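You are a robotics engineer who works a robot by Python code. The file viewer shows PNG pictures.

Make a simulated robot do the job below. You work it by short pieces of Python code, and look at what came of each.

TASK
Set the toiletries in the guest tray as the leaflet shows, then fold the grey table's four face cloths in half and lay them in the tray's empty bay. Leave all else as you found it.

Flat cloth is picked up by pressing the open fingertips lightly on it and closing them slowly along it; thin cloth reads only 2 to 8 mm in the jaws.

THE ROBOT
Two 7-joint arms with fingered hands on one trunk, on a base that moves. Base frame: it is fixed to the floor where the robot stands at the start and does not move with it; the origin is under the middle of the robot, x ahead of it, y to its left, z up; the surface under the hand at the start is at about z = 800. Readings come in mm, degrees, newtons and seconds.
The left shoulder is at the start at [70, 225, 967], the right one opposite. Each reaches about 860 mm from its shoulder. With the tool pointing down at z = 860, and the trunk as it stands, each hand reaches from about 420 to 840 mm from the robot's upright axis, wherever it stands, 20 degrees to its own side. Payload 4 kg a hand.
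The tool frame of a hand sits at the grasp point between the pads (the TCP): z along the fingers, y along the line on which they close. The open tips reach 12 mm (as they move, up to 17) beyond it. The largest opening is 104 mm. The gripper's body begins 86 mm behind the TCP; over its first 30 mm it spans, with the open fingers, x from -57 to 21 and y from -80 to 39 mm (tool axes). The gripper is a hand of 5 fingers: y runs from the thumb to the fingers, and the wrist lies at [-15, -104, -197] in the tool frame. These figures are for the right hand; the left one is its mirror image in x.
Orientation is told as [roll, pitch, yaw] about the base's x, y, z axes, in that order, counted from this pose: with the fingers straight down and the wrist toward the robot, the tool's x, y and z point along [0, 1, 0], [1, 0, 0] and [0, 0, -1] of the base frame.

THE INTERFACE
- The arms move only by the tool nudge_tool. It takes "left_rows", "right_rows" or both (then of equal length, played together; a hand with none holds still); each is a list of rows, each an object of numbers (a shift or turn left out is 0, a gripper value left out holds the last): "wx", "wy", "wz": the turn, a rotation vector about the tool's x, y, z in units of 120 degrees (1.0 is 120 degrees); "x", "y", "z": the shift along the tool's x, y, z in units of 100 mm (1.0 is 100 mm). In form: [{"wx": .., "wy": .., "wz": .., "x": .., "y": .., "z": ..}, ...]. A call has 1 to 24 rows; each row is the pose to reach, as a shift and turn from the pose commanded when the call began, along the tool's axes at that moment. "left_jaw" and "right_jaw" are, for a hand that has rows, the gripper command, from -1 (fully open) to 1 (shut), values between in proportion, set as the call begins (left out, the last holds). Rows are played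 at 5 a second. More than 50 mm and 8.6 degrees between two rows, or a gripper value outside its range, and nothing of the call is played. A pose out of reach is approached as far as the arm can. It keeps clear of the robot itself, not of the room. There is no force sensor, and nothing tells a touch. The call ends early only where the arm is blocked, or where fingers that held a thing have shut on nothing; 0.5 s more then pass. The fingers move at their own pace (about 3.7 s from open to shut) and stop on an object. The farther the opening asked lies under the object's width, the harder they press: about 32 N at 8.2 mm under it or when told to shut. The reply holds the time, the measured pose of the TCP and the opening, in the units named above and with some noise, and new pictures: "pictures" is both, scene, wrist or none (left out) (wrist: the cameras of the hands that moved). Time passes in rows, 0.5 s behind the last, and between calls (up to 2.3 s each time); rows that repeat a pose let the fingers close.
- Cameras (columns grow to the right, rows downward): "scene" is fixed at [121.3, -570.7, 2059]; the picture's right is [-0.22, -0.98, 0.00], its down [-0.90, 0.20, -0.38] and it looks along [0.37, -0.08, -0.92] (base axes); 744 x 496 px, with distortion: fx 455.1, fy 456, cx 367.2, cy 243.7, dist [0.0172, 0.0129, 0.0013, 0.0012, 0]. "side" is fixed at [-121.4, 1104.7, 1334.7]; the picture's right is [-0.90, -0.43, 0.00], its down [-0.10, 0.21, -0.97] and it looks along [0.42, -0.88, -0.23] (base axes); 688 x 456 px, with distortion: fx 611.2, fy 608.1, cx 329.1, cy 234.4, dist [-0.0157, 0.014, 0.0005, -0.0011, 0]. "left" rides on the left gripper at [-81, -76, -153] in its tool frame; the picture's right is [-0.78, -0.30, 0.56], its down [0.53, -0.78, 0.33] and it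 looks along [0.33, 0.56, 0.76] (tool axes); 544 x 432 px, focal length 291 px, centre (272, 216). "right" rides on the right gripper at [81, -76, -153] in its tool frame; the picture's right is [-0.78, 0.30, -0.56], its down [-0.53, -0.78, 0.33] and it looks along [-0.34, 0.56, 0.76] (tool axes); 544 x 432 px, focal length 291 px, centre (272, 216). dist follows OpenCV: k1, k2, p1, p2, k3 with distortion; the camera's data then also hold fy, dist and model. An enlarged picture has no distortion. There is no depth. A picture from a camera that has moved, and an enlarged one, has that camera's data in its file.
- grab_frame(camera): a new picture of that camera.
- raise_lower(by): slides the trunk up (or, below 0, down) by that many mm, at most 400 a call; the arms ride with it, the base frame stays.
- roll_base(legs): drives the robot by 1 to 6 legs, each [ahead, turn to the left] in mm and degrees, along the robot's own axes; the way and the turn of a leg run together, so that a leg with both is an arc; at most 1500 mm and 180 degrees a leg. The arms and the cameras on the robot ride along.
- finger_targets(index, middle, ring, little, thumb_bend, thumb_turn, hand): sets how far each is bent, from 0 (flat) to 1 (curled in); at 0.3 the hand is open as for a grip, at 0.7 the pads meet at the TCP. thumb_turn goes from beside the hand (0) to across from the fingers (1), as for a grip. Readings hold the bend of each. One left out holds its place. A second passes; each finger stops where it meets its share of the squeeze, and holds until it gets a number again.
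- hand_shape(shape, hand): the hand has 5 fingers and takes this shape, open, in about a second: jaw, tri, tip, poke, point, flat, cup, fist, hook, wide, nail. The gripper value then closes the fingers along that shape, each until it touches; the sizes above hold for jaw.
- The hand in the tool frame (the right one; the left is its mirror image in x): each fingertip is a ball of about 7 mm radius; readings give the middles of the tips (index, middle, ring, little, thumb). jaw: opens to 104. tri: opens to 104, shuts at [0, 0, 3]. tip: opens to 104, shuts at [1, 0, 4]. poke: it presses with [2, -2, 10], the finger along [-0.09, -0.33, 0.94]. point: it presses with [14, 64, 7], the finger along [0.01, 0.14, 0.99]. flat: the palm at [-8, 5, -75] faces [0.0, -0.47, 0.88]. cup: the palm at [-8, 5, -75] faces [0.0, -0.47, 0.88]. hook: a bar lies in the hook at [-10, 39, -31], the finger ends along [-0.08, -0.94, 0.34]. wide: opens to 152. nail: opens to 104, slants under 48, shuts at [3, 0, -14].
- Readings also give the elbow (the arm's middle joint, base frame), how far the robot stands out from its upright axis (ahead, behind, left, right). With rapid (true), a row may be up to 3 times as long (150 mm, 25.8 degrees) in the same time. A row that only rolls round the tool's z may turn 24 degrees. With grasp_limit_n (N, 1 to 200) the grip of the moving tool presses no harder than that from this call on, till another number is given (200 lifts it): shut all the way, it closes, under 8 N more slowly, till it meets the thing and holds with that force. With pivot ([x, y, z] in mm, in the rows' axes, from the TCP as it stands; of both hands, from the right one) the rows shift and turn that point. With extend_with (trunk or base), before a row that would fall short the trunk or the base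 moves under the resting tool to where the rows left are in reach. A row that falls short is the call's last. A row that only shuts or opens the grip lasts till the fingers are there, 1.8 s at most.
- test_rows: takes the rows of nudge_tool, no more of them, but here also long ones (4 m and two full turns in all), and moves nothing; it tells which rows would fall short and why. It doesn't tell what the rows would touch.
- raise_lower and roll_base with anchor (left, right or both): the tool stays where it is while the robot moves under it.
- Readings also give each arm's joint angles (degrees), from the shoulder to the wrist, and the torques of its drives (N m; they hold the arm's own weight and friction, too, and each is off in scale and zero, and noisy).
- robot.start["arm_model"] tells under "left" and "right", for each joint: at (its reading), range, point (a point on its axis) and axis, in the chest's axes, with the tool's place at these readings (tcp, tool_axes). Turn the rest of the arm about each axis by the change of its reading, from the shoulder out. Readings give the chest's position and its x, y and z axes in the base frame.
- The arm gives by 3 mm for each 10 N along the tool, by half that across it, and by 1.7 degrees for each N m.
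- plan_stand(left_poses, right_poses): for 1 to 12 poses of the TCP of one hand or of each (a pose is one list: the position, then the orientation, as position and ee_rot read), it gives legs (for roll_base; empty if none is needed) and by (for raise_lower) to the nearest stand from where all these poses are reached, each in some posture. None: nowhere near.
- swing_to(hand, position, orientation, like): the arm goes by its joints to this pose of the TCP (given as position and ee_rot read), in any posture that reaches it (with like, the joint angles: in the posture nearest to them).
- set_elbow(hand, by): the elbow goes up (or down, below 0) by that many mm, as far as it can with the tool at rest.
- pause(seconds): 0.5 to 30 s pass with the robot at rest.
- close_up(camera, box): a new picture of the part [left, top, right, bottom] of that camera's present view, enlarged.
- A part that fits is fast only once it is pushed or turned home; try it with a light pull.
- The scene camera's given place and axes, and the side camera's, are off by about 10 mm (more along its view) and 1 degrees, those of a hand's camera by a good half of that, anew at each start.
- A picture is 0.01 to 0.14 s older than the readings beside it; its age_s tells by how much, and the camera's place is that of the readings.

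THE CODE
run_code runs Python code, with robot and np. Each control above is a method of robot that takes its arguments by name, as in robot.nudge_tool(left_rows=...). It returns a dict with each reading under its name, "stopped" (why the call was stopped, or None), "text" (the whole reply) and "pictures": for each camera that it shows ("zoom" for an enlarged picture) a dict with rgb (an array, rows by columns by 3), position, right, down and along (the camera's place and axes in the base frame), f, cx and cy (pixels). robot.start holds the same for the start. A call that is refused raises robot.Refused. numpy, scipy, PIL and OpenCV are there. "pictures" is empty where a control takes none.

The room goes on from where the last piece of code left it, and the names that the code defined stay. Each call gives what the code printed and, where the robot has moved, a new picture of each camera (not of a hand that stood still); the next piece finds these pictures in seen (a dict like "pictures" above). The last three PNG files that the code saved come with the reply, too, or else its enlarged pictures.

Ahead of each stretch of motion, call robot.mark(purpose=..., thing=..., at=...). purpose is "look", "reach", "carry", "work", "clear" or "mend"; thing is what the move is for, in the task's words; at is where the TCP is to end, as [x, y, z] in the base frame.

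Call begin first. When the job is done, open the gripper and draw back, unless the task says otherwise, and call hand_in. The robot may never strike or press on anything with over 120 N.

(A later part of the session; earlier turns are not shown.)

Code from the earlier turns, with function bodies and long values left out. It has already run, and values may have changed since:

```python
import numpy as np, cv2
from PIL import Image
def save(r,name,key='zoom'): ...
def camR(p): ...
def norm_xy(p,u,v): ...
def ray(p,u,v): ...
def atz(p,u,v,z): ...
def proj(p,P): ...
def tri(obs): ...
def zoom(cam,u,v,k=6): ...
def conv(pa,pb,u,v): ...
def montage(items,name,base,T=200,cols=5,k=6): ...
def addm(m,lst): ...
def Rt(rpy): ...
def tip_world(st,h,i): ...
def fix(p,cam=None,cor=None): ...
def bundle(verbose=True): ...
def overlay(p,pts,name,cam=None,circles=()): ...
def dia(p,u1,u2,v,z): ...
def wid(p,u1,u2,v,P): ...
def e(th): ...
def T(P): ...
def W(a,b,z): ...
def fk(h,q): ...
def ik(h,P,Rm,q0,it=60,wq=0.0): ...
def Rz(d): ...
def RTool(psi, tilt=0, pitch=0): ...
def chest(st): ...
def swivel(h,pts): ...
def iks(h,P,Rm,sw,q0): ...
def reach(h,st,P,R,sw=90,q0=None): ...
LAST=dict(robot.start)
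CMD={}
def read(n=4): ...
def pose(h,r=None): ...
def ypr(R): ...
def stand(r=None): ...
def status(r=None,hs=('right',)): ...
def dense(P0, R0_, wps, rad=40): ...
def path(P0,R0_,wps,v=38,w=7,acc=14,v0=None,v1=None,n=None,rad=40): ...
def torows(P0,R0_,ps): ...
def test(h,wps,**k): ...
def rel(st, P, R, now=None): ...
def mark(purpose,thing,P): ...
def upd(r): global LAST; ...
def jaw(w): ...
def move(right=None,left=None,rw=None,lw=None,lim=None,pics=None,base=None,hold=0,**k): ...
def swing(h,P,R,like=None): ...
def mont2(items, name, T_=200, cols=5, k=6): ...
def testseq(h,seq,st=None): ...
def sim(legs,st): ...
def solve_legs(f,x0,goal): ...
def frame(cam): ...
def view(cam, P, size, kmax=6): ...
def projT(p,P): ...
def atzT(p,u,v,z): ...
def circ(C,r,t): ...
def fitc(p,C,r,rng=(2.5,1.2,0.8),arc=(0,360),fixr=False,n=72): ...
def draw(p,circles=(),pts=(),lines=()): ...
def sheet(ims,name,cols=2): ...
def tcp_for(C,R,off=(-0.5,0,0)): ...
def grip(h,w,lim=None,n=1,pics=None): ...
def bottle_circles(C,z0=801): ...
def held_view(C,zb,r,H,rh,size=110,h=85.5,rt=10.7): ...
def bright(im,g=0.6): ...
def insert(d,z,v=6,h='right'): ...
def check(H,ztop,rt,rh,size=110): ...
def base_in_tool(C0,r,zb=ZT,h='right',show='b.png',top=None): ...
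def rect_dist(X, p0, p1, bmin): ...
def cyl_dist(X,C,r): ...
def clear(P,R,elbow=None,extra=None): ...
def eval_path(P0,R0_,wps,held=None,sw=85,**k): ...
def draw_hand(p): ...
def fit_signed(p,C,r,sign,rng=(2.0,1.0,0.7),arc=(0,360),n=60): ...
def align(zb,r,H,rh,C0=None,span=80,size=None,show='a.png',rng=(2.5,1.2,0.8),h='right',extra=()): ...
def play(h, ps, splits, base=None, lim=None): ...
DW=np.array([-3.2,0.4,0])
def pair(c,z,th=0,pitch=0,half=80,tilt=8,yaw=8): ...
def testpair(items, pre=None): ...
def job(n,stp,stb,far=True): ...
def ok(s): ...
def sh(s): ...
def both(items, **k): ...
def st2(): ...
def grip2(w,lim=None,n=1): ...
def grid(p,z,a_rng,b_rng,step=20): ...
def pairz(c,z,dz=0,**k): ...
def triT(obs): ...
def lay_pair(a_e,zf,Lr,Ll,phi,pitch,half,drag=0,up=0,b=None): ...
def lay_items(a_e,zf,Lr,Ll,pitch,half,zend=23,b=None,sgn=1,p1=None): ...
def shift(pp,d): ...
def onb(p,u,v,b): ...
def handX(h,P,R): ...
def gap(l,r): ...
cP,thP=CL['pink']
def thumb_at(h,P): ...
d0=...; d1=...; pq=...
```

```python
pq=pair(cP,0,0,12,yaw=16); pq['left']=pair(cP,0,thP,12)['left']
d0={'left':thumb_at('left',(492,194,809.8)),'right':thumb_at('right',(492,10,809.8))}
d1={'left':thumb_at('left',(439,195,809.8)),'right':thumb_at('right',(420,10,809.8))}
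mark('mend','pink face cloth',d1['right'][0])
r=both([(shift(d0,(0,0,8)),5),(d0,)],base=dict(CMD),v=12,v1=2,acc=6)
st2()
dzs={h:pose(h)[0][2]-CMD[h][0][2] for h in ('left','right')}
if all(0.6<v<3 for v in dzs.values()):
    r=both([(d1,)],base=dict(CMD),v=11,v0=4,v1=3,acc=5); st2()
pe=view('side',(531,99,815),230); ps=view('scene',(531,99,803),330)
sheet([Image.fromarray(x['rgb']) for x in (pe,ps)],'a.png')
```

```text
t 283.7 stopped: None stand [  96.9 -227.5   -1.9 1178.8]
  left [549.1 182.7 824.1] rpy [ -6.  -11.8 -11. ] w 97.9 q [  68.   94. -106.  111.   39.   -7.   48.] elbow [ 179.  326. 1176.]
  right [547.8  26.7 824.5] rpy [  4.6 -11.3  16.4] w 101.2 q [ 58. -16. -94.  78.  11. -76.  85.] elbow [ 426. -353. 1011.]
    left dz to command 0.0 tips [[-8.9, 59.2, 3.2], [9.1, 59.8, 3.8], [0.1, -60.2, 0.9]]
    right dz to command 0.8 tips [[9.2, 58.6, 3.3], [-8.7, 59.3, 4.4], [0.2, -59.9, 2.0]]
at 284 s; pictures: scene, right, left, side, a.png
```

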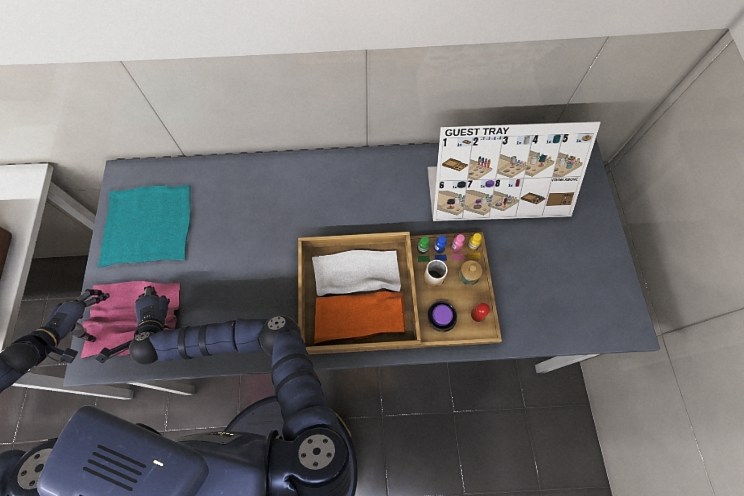

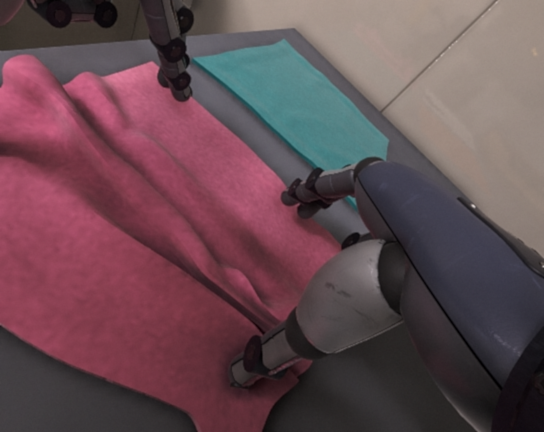

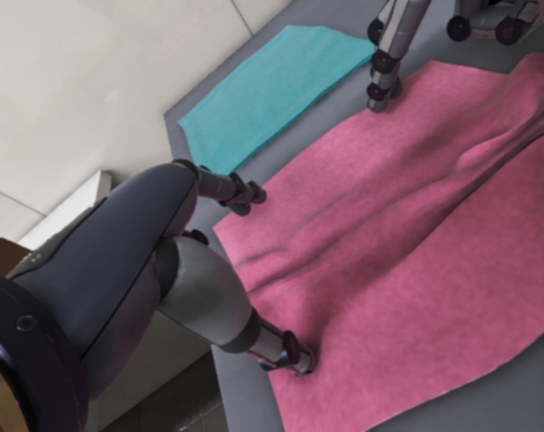

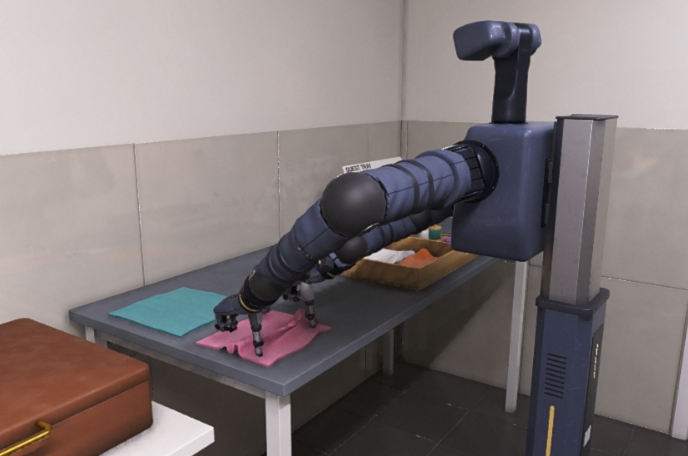

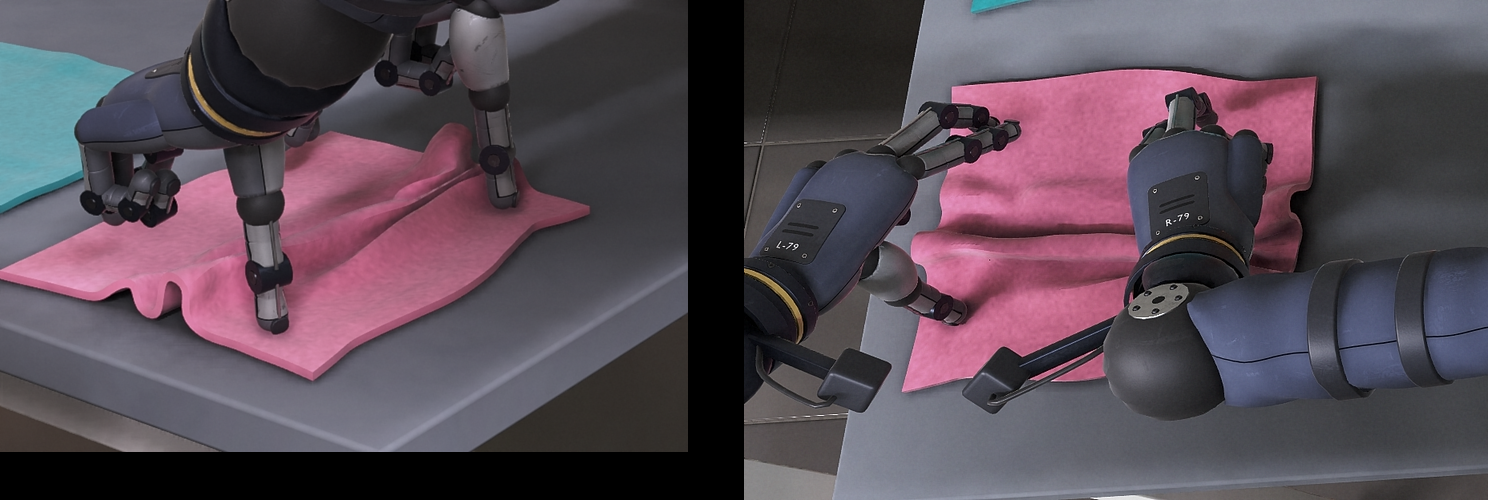

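```python
def dzp(pp,l,r_): return {'left':(pp['left'][0]+[0,0,l],pp['left'][1]),'right':(pp['right'][0]+[0,0,r_],pp['right'][1])}
e0=dzp(d0,-1.9,-0.6); e1=dzp(d1,-1.9,-0.6)
ps_={h:[e0[h]]+path(*e0[h],[e1[h]],v=11,v0=3,v1=3,acc=5,n=9) for h in e0}
r=upd(robot.nudge_tool(left_rows=torows(*CMD['left'],ps_['left']),right_rows=torows(*CMD['right'],ps_['right'])))
CMD.update(e1); st2()
pe=view('side',(531,99,815),230); ps=view('scene',(531,99,803),330)
sheet([Image.fromarray(x['rgb']) for x in (pe,ps)],'a.png')
```

```text
t 288.9 stopped: None stand [  97.5 -227.7   -1.9 1178.8]
  left [498.3 183.  823.2] rpy [ -6.  -11.8 -11. ] w 93.2 q [  75.  102. -116.  118.   26.   -6.   57.] elbow [ 133.  323. 1183.]
  right [476.5  26.1 823.6] rpy [  4.6 -11.2  16.4] w 101.2 q [  58.  -18. -101.   88.   11.  -86.   94.] elbow [ 423. -344. 1013.]
    left dz to command 1.0 tips [[-8.9, 59.2, 3.2], [9.1, 59.8, 3.8], [-1.2, -50.0, 2.7]]
    right dz to command 0.5 tips [[9.2, 58.6, 3.3], [-8.7, 59.3, 4.4], [0.6, -58.7, 2.4]]
at 289 s; pictures: scene, right, left, side, a.png
```

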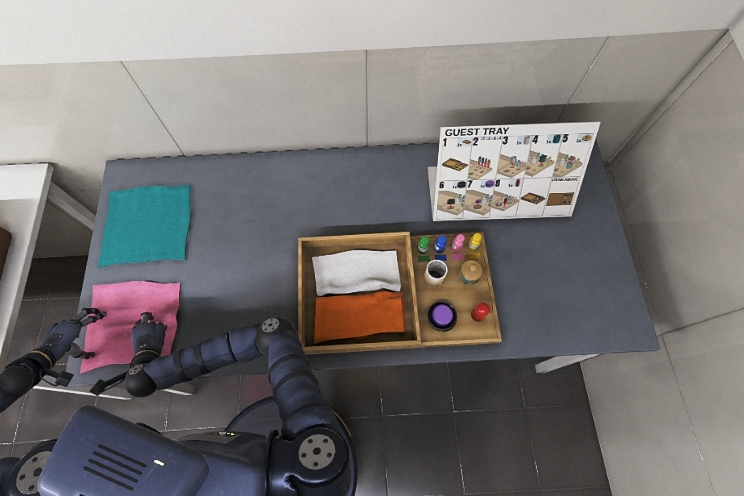

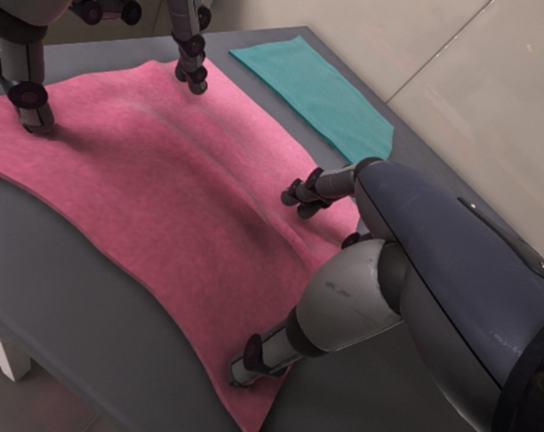

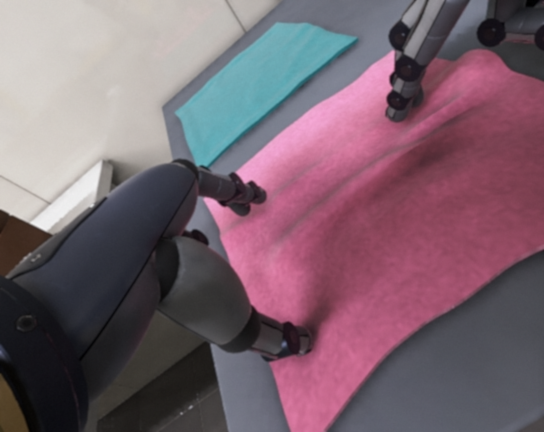

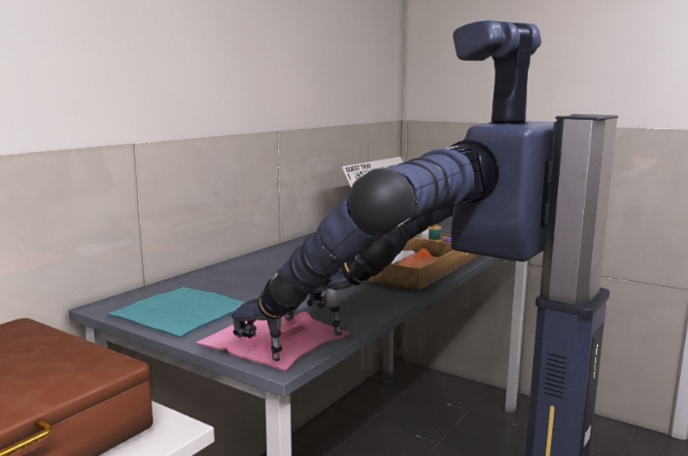

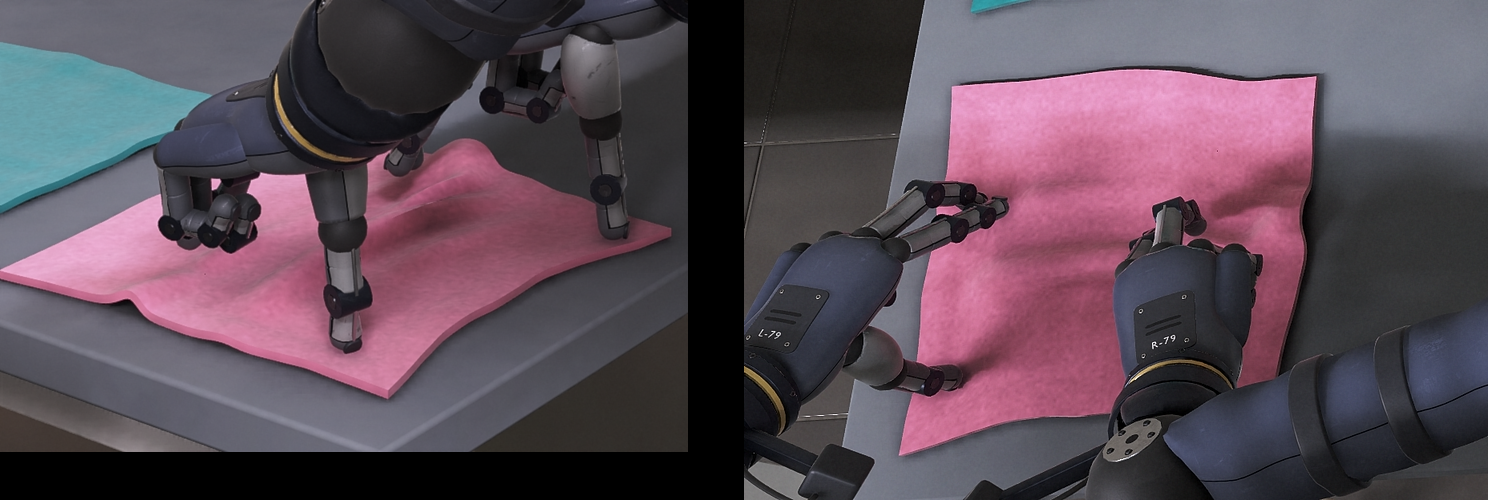

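```python
print('FL',atzT(ps,208,86,804),'FR',atzT(ps,573,74,804),[atzT(ps,u,v,804) for u,v in [(280,80),(400,69),(510,80)]],'NL',atzT(ps,155,455,804),[atzT(ps,u,v,804) for u,v in [(230,432),(330,415)]])
print('side NR',atzT(pe,671,228,804),[atzT(pe,u,v,804) for u,v in [(600,252),(540,278),(460,318),(388,390)]])
print('right wave',onb(pe,468,139,-20),'left wave',onb(pe,128,292,223))
pw=view('side',(540,-10,815),120); pw2=view('left',(545,0,812),160)
sheet([Image.fromarray(x['rgb']) for x in (pw,pw2)],'a.png')
```

```text
FL [650.9 223.9 804. ] FR [644.4 -23.8 804. ] [array([652.3, 175.5, 804. ]), array([655.2,  94.7, 804. ]), array([642.7,  18.7, 804. ])] NL [406.6 216.2 804. ] [array([418.1, 171. , 804. ]), array([425. , 108.9, 804. ])]
side NR [405.  -15.8 804. ] [array([417.7,  31.2, 804. ]), array([423.8,  74.9, 804. ]), array([427.9, 135. , 804. ]), array([407.7, 214.8, 804. ])]
right wave [541.  -20.  822.6] left wave [561.6 223.  815.7]
at 292 s; pictures: a.png
```

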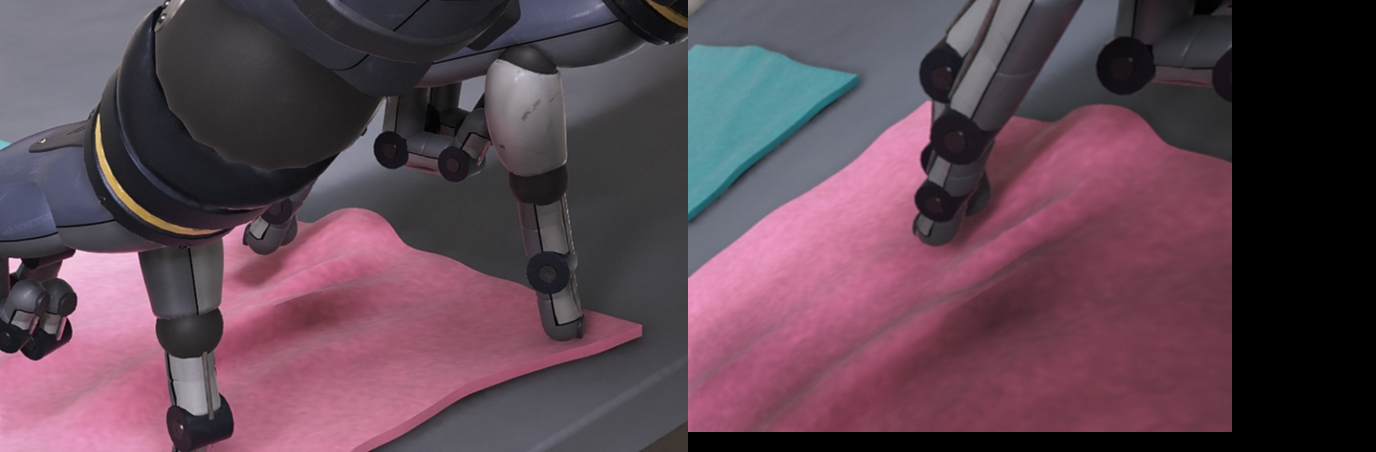

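```python
e2={'left':(e1['left'][0]+[-10,0,0],e1['left'][1]),'right':(e1['right'][0]+[-11,0,0],e1['right'][1])}
r=both([(e2,)],base=dict(CMD),v=5,v0=3,v1=3,n=3)
cP2=np.array([523.,99.]); hv=pair(cP2,826,-1.5,1.5,half=82)
mark('reach','pink face cloth',pair(cP2,813,-1.5,1.5,half=82)['right'][0])
r=both([(shift(e2,(2,0,14)),8),(shift(hv,(-15,0,14)),10),(hv,)],base=dict(CMD),rw=62,lw=62,v=14,acc=7,n=10)
st2()
pe=view('side',(531,99,815),230); ps=view('scene',(531,99,803),330)
sheet([Image.fromarray(x['rgb']) for x in (pe,ps)],'a.png')
```

```text
t 297.0 stopped: None stand [  97.2 -227.1   -1.9 1179. ]
  left [531.8 181.3 825.8] rpy [-7.4 -1.3 -9.7] w 61.9 q [ 34.  94. -69. 112.  70. -18.  25.] elbow [ 187.  325. 1189.]
  right [530.7  17.8 826.1] rpy [ 7.7 -1.6  6.6] w 61.6 q [ 57. -17. -89.  78.  18. -84.  89.] elbow [ 422. -346. 1009.]
    left dz to command -0.2 tips [[-9.5, 38.4, 3.7], [8.9, 38.6, 4.7], [0.1, -38.8, 2.7]]
    right dz to command 0.1 tips [[8.2, 38.2, 3.8], [-9.4, 37.7, 4.2], [-0.4, -37.6, 2.6]]
at 297 s; pictures: scene, right, left, side, a.png
```

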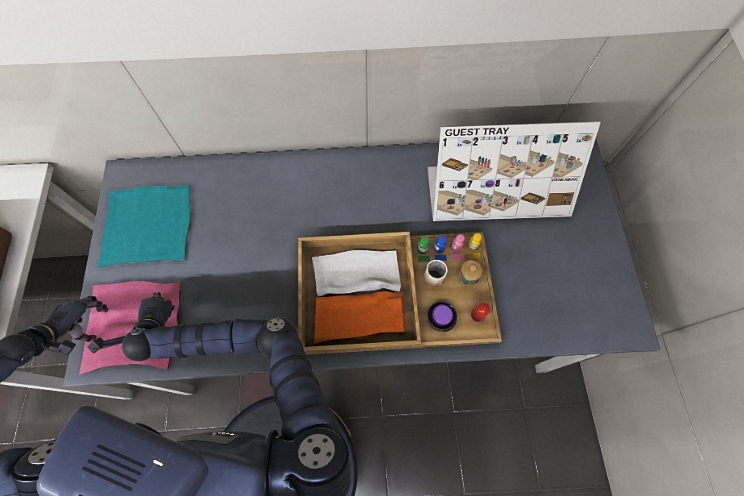

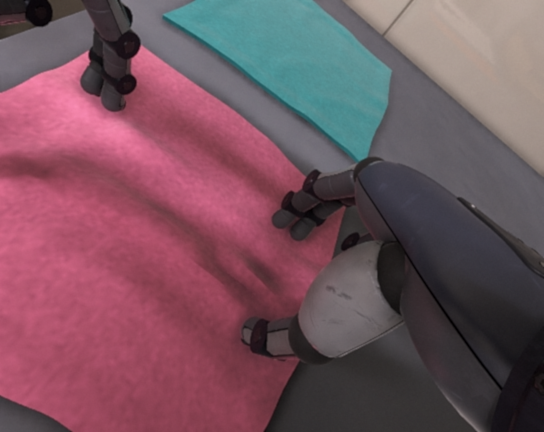

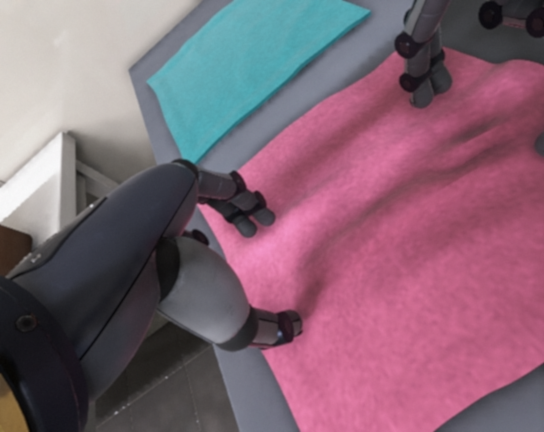

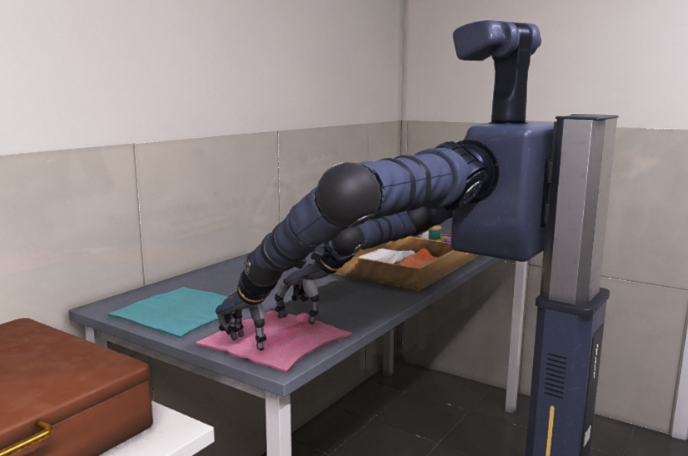

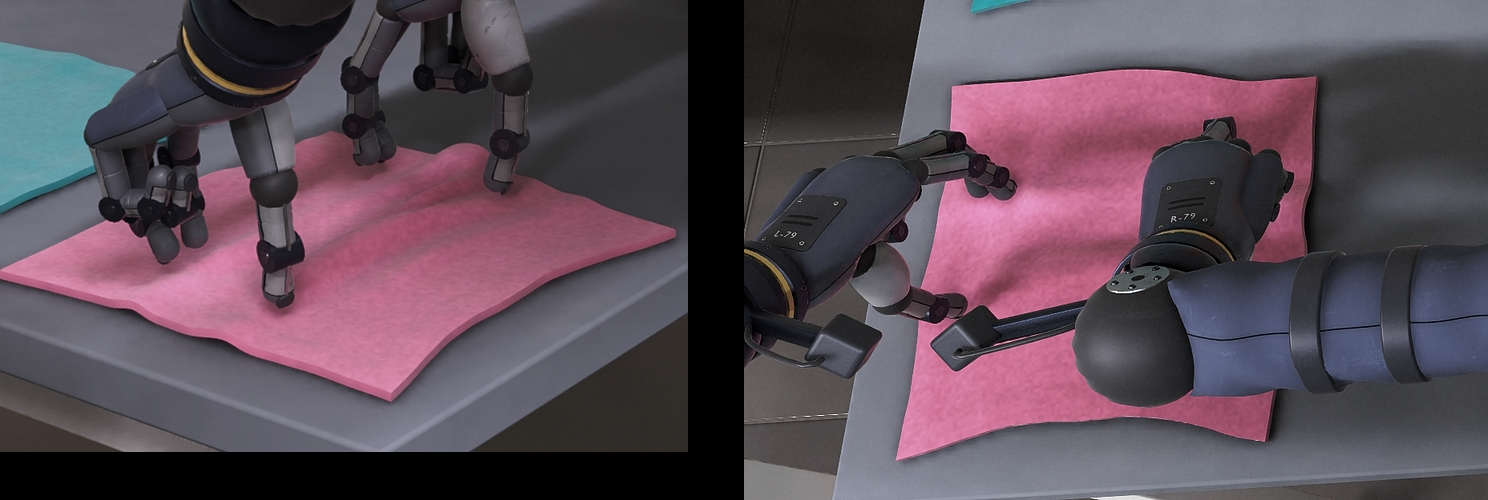

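```python
print({h:CMD[h][0] for h in CMD}, cP2, type(cP2))
F=[atzT(ps,u,v,804) for u,v in [(208,86),(280,81),(400,69),(470,76),(510,81),(572,76)]]
N=[atzT(ps,u,v,804) for u,v in [(152,459),(230,433),(300,421),(390,417),(460,427),(522,440)]]
print(np.array(F)); print(np.array(N))
F=np.array(F)[::-1];N=np.array(N)[::-1]
for b_ in (-15,17,99,181,215): print(b_,np.interp(b_,F[:,1],F[:,0]),np.interp(b_,N[:,1],N[:,0]),(np.interp(b_,F[:,1],F[:,0])+np.interp(b_,N[:,1],N[:,0]))/2-3.2)
pr=frame('right'); pl=frame('left')
for p,h in ((pr,'right'),(pl,'left')):
    pass
im=draw(pe,pts=[pose(h)[0]+pose(h)[1]@np.array(LAST[h+'_fingertips'][i])-DW for h in ('left','right') for i in (0,1,4)])
im2=draw(ps,pts=[pose(h)[0]+pose(h)[1]@np.array(LAST[h+'_fingertips'][i])-DW for h in ('left','right') for i in (0,1,4)])
sheet([im,im2],'a.png')
```

```text
{'left': array([525.1, 181. , 826. ]), 'right': array([520.9,  17. , 826. ])} [523.  99.] <class 'numpy.ndarray'>
[[650.9 223.9 804. ]
 [651.5 175.4 804. ]
 [655.2  94.7 804. ]
 [647.2  46.3 804. ]
 [642.   18.6 804. ]
 [643.  -23.2 804. ]]
[[404.3 217.6 804. ]
 [417.5 170.9 804. ]
 [422.4 127.5 804. ]
 [421.5  70.5 804. ]
 [412.5  25.2 804. ]
 [402.1 -15.1 804. ]]
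-15 642.8235731117702 402.1220518780305 519.2728124949003
17 642.0465139490025 410.4186966154728 523.0326052822376
99 654.99908202735 421.9116286678945 535.2553553476222
181 651.4626285977157 414.6487914348862 529.8557100163009
215 651.0354835503075 405.0175667282184 524.8265251392629
at 297 s; pictures: a.png
```

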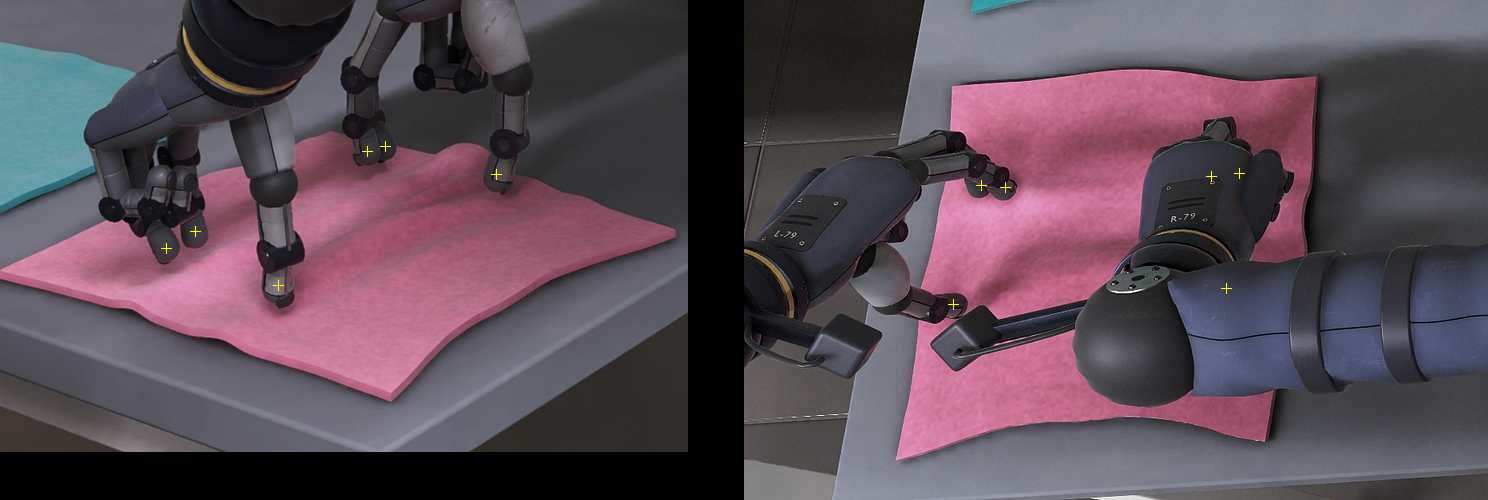

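```python
def sync():
    for h in ('left','right'): CMD[h]=pose(h)
sync()
cP2=np.array([525.,99.]); th2=-2.1
gp=pair(cP2,813.3,th2,2.0,half=82)
mark('reach','pink face cloth',gp['right'][0])
r=both([(shift(gp,(0,0,6)),4),(gp,)],base=dict(CMD),v=7,v0=4,v1=2,acc=5)
st2()
def tipz():
    for h in ('left','right'):
        P,R=pose(h); print(h,'tip centres',[np.round(P+R@np.array(LAST[h+'_fingertips'][i]),1).tolist() for i in (0,1,4)])
tipz()
```

```text
t 298.1 stopped: None stand [  96.5 -227.8   -1.9 1179.2]
  left [528.1 180.5 815. ] rpy [-7.8 -2.2 -9.8] w 61.9 q [ 33.  94. -70. 112.  68. -15.  26.] elbow [ 189.  325. 1186.]
  right [522.4  16.9 814.8] rpy [ 7.8 -1.7  5.9] w 61.4 q [ 55. -17. -90.  78.  17. -84.  91.] elbow [ 417. -346. 1002.]
    left dz to command 1.7 tips [[-9.5, 38.4, 3.7], [8.9, 38.6, 4.7], [0.1, -38.8, 2.7]]
    right dz to command 1.5 tips [[8.2, 38.2, 3.8], [-9.4, 37.7, 4.2], [-0.4, -37.6, 2.6]]
left tip centres [[564.3, 164.1, 814.1], [567.8, 181.9, 810.6], [490.0, 186.8, 810.8]]
right tip centres [[559.6, 29.4, 813.3], [561.0, 12.1, 810.5], [485.1, 13.0, 811.1]]
at 298 s; pictures: scene, right, left, side
```

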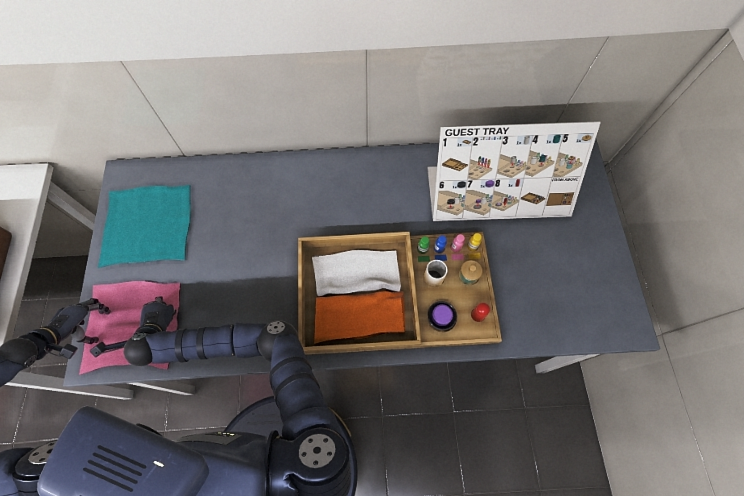

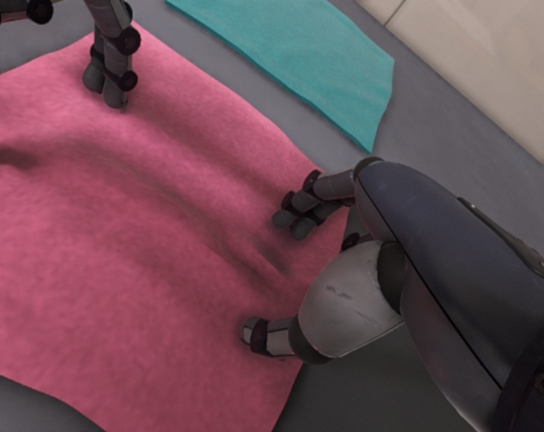

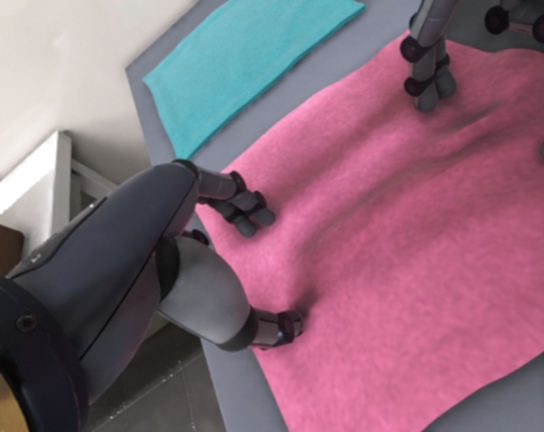

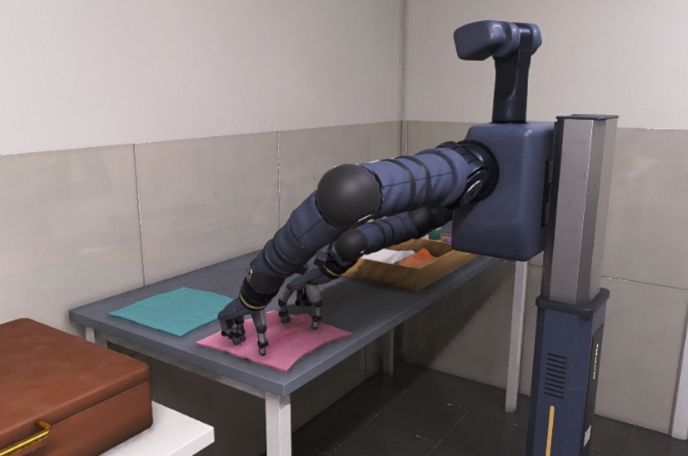

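```python
g2=pair(cP2,813.3,th2,3.6,half=82); g2['right']=pair(cP2,813.2,th2,4.0,half=82)['right']
r=both([(g2,)],base=dict(CMD),rw=32,lw=32,lim=20,n=6)
st2(); tipz()
pe=view('side',(531,99,815),230); ps=view('scene',(531,99,803),330)
sheet([Image.fromarray(x['rgb']) for x in (pe,ps)],'a.png')
```

```text
t 299.8 stopped: None stand [  97.1 -227.5   -1.9 1179.5]
  left [528.7 180.3 814.4] rpy [-7.5 -3.6 -9.9] w 17.3 q [ 33.  94. -71. 112.  62. -13.  31.] elbow [ 187.  325. 1188.]
  right [522.6  16.2 814.1] rpy [ 7.6 -3.8  5.8] w 16.4 q [ 56. -17. -93.  79.  16. -84.  93.] elbow [ 421. -347. 1007.]
    left dz to command 1.1 tips [[-8.4, 12.1, 2.9], [9.1, 12.3, 4.1], [-0.7, -11.8, 1.1]]
    right dz to command 0.9 tips [[7.8, 10.8, 3.1], [-8.8, 11.7, 2.9], [0.8, -13.4, 2.0]]
left tip centres [[539.2, 169.7, 813.4], [542.5, 186.5, 809.9], [517.0, 181.5, 812.7]]
right tip centres [[532.7, 25.4, 812.8], [535.3, 9.1, 810.8], [509.3, 16.0, 811.3]]
at 300 s; pictures: scene, right, left, side, a.png
```

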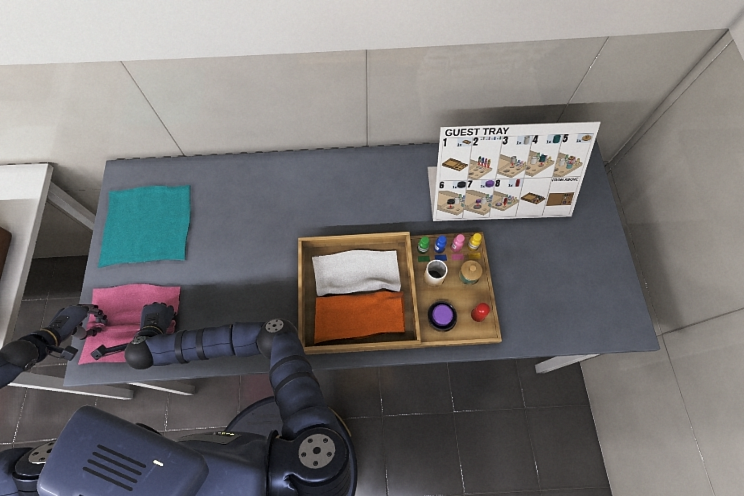

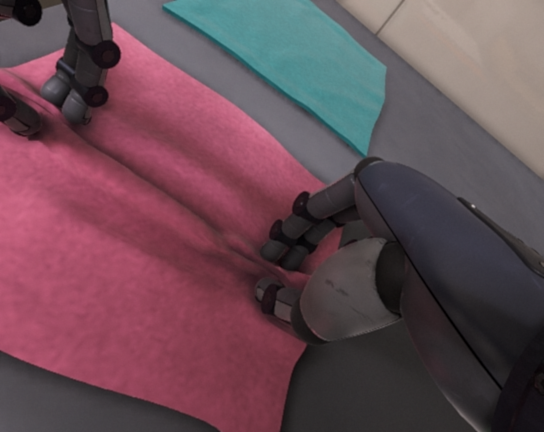

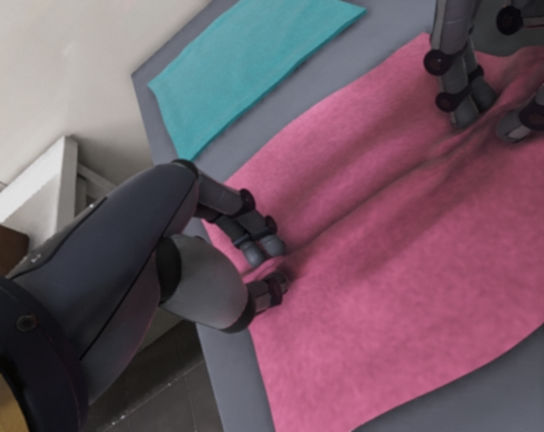

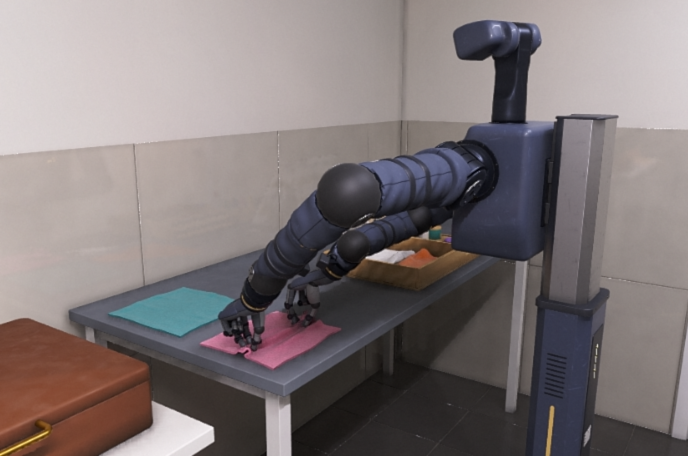

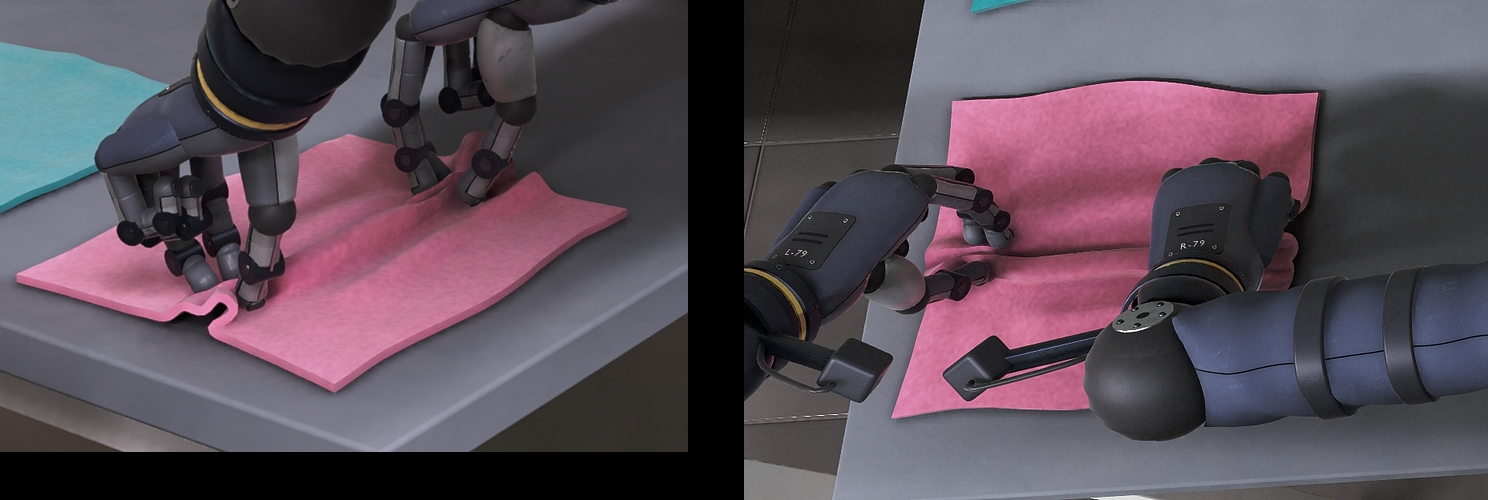

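```python
F=np.array([atzT(ps,u,v,804) for u,v in [(208,101),(280,97),(400,81),(470,88),(510,92),(574,93)]])[::-1]
N=np.array([atzT(ps,u,v,804) for u,v in [(148,418),(230,408),(300,410)]]+[atzT(pe,u,v,804) for u,v in [(470,305),(540,258),(575,233),(627,209)]])
N=N[np.argsort(N[:,1])]; print(F,N)
for h,b_ in (('right',12),('left',184)):
    a_=pose(h)[0][0]+3.2; print(h,'far',np.interp(b_,F[:,1],F[:,0])-a_,'near',a_-np.interp(b_,N[:,1],N[:,0]))
PR=pose('right')[0]; PL=pose('left')[0]
a=view('left',PR,90); b=view('right',PL,90); c=view('right',PR,80); d=view('left',PL,80); e_=view('side',PL+[0,20,0],70); f_=view('side',PR,70)
sheet([Image.fromarray(x['rgb']) for x in (a,b,c,d,e_,f_)],'a.png')
```

```text
[[630.8 -25.8 804. ]
 [634.1  17.8 804. ]
 [638.7  45.3 804. ]
 [646.6  93.6 804. ]
 [640.1 173.7 804. ]
 [640.2 222.1 804. ]] [[438.4 -24.1 804. ]
 [442.4  18.2 804. ]
 [438.4  54.8 804. ]
 [433.  120.4 804. ]
 [429.3 128.6 804. ]
 [433.2 173.5 804. ]
 [430.  224.8 804. ]]
right far 107.87051983745846 near 84.05721900534917
left far 108.22911303763885 near 99.29884819518878
at 300 s; pictures: a.png
```

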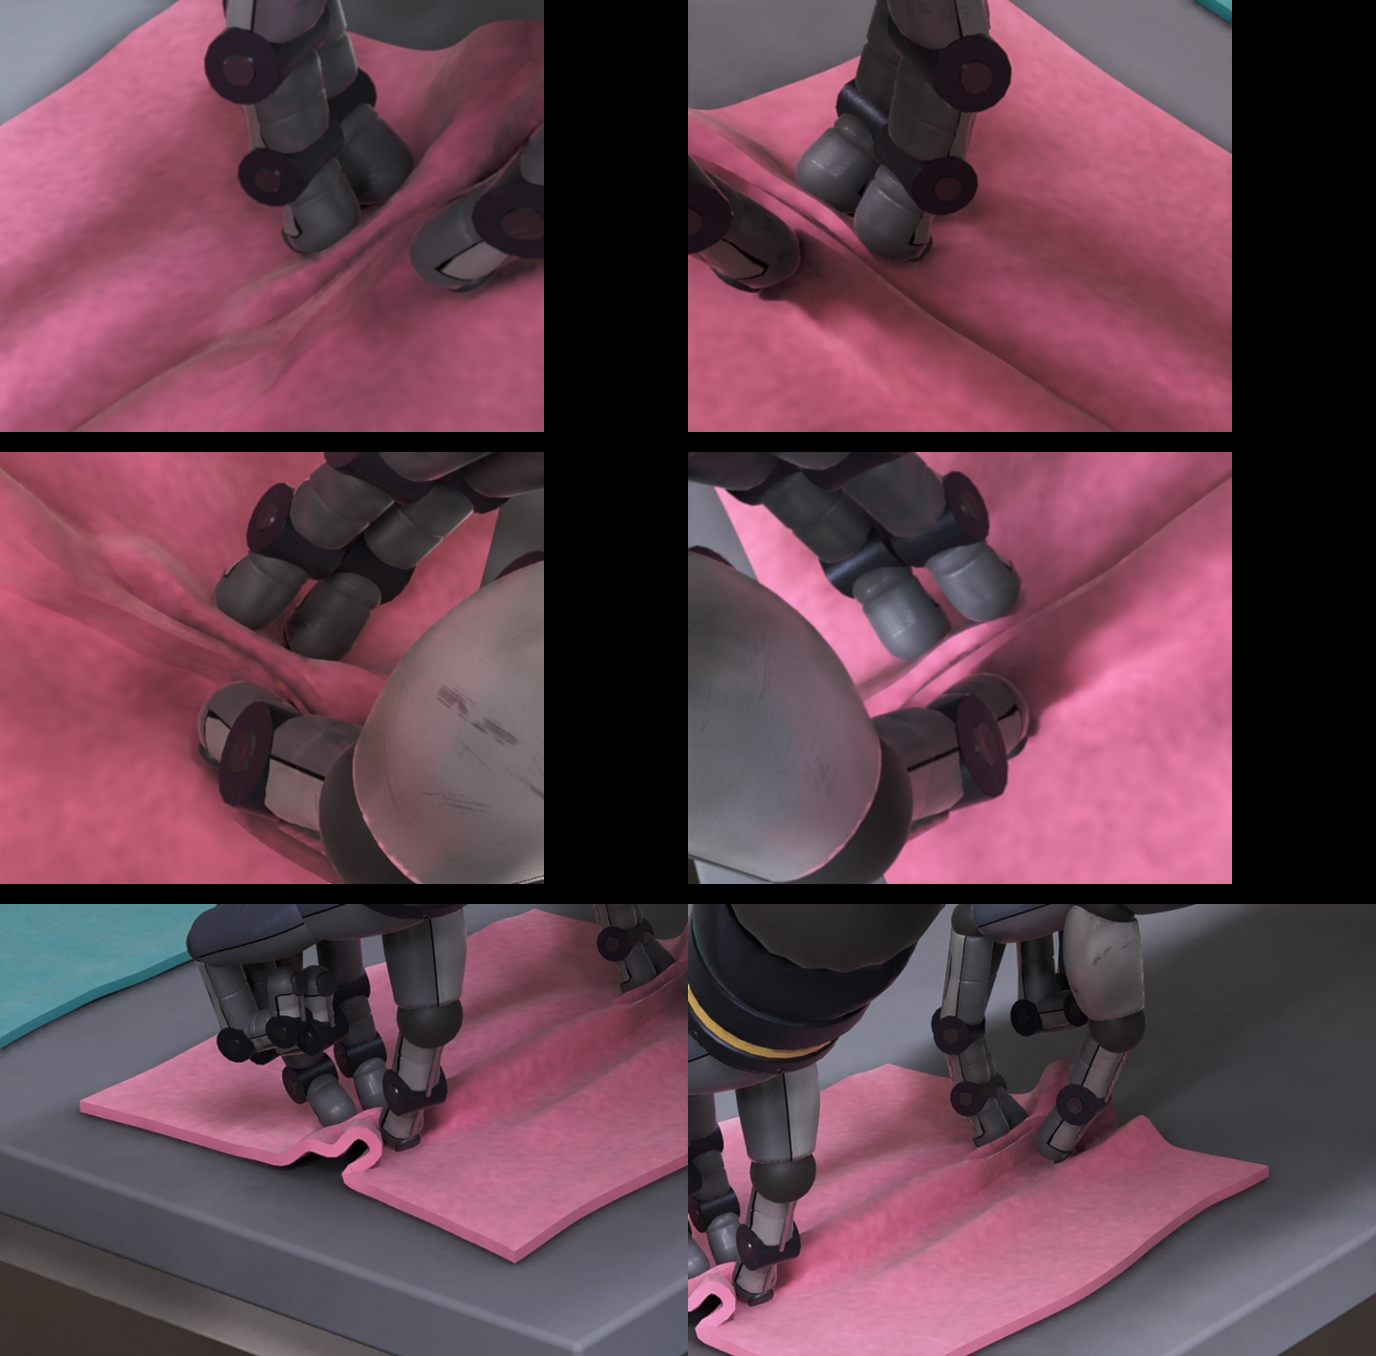

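```python
r=grip2(0,lim=20,n=1)
st2()
PR=pose('right')[0]; PL=pose('left')[0]
a=view('left',PR,90); b=view('right',PL,90); c=view('right',PR,80); d=view('left',PL,80)
sheet([Image.fromarray(x['rgb']) for x in (a,b,c,d)],'a.png')
```

```text
grip 7.9 8.6 None
t 300.7 stopped: None stand [  97.1 -227.5   -1.9 1179.5]
  left [528.5 180.4 814.5] rpy [-7.5 -3.6 -9.8] w 7.9 q [ 33.  94. -71. 112.  62. -13.  31.] elbow [ 187.  325. 1188.]
  right [522.3  16.7 814.1] rpy [ 7.6 -3.8  5.8] w 8.6 q [ 56. -17. -93.  79.  16. -84.  93.] elbow [ 421. -347. 1007.]
    left dz to command 1.2 tips [[-8.2, 7.8, 3.5], [9.0, 8.8, 2.2], [-0.8, -7.4, 0.7]]
    right dz to command 0.9 tips [[9.1, 7.4, 3.2], [-9.0, 8.0, 2.6], [0.6, -11.3, 1.3]]
at 301 s; pictures: scene, right, left, side, a.png
```

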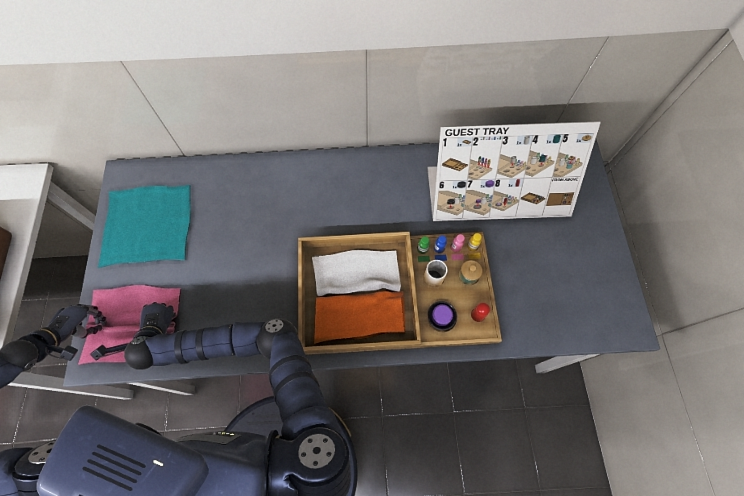

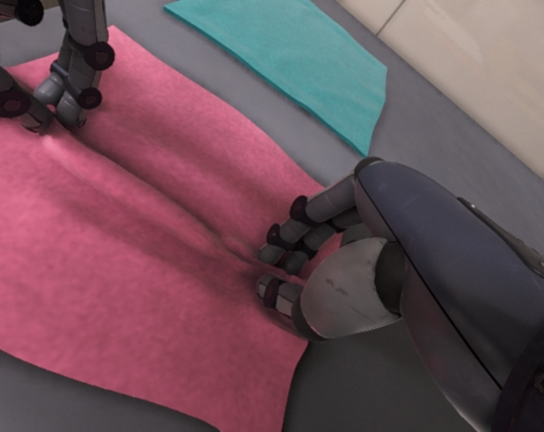

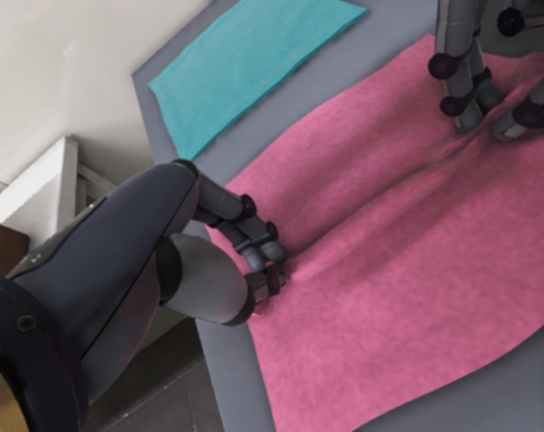

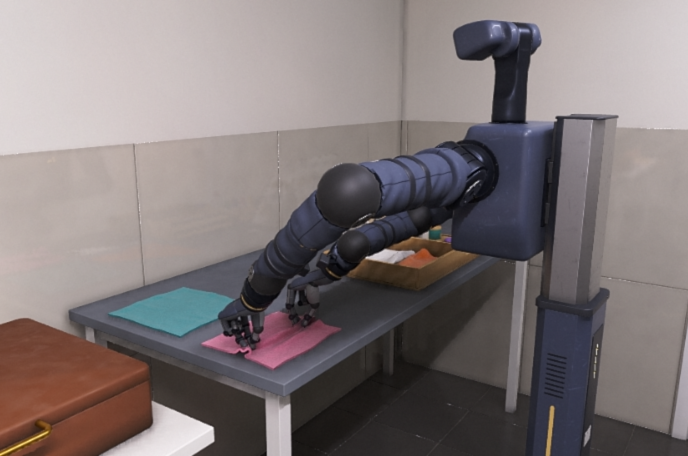

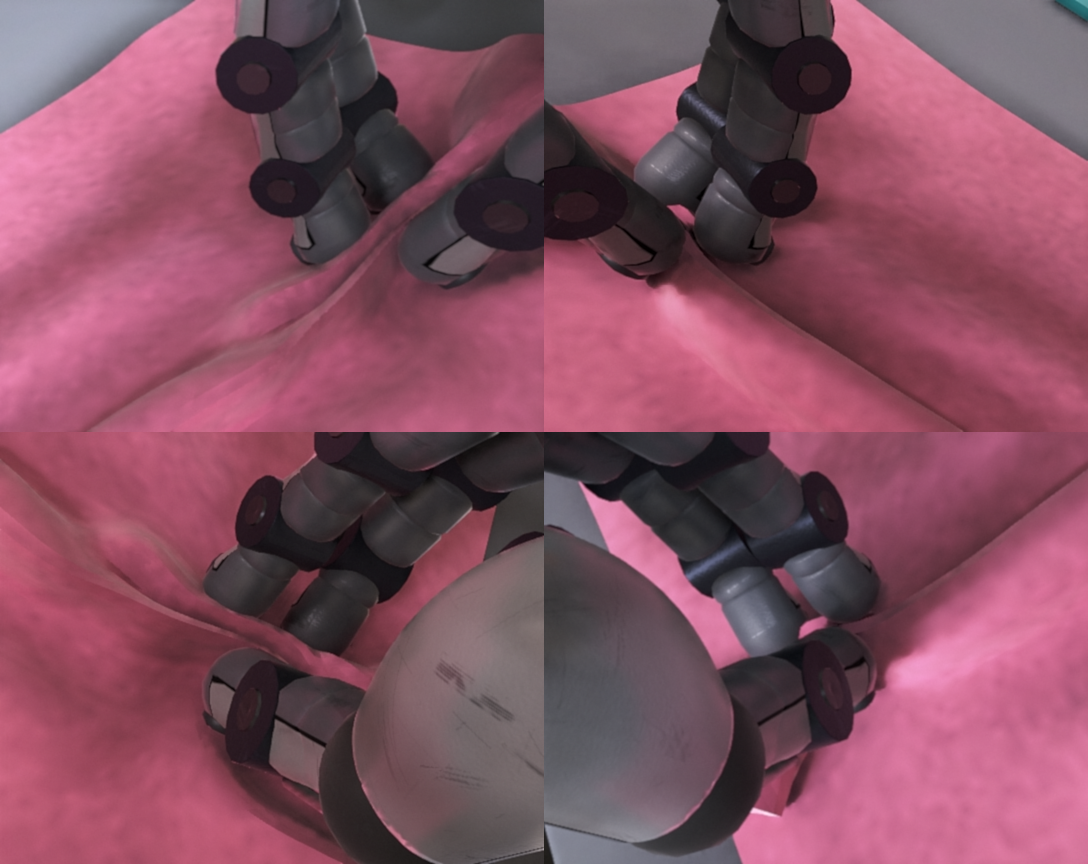

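```python
lf=pair(cP2,855,th2,3.6,half=82)
mark('carry','pink face cloth',lf['right'][0])
r=both([(lf,)],base=dict(CMD),v=10,v0=3,v1=4,acc=4)
st2()
PR=pose('right')[0]; PL=pose('left')[0]
pe=view('side',(531,99,825),220); b=view('left',PR,110); c=view('right',PL,130); d=view('left',PL,110)
sheet([Image.fromarray(x['rgb']) for x in (pe,b,c,d)],'a.png')
```

```text
t 303.3 stopped: None stand [  97.3 -227.1   -1.9 1179.4]
  left [528.7 180.2 854.3] rpy [-7.6 -3.5 -9.8] w 1.3 q [ 34.  99. -67. 116.  72. -17.  24.] elbow [ 174.  324. 1210.]
  right [523.   16.1 854.4] rpy [ 7.6 -3.7  5.8] w 0.0 q [ 59. -17. -89.  83.  18. -89.  91.] elbow [ 428. -346. 1020.]
    left dz to command -0.7 tips [[-10.4, 4.5, 4.7], [8.4, 5.0, 2.5], [-2.5, -7.2, 2.3]]
    right dz to command -0.6 tips [[12.4, 3.8, 3.9], [-13.4, 0.4, 2.5], [2.8, -12.6, 2.4]]
at 303 s; pictures: scene, right, left, side, a.png
```

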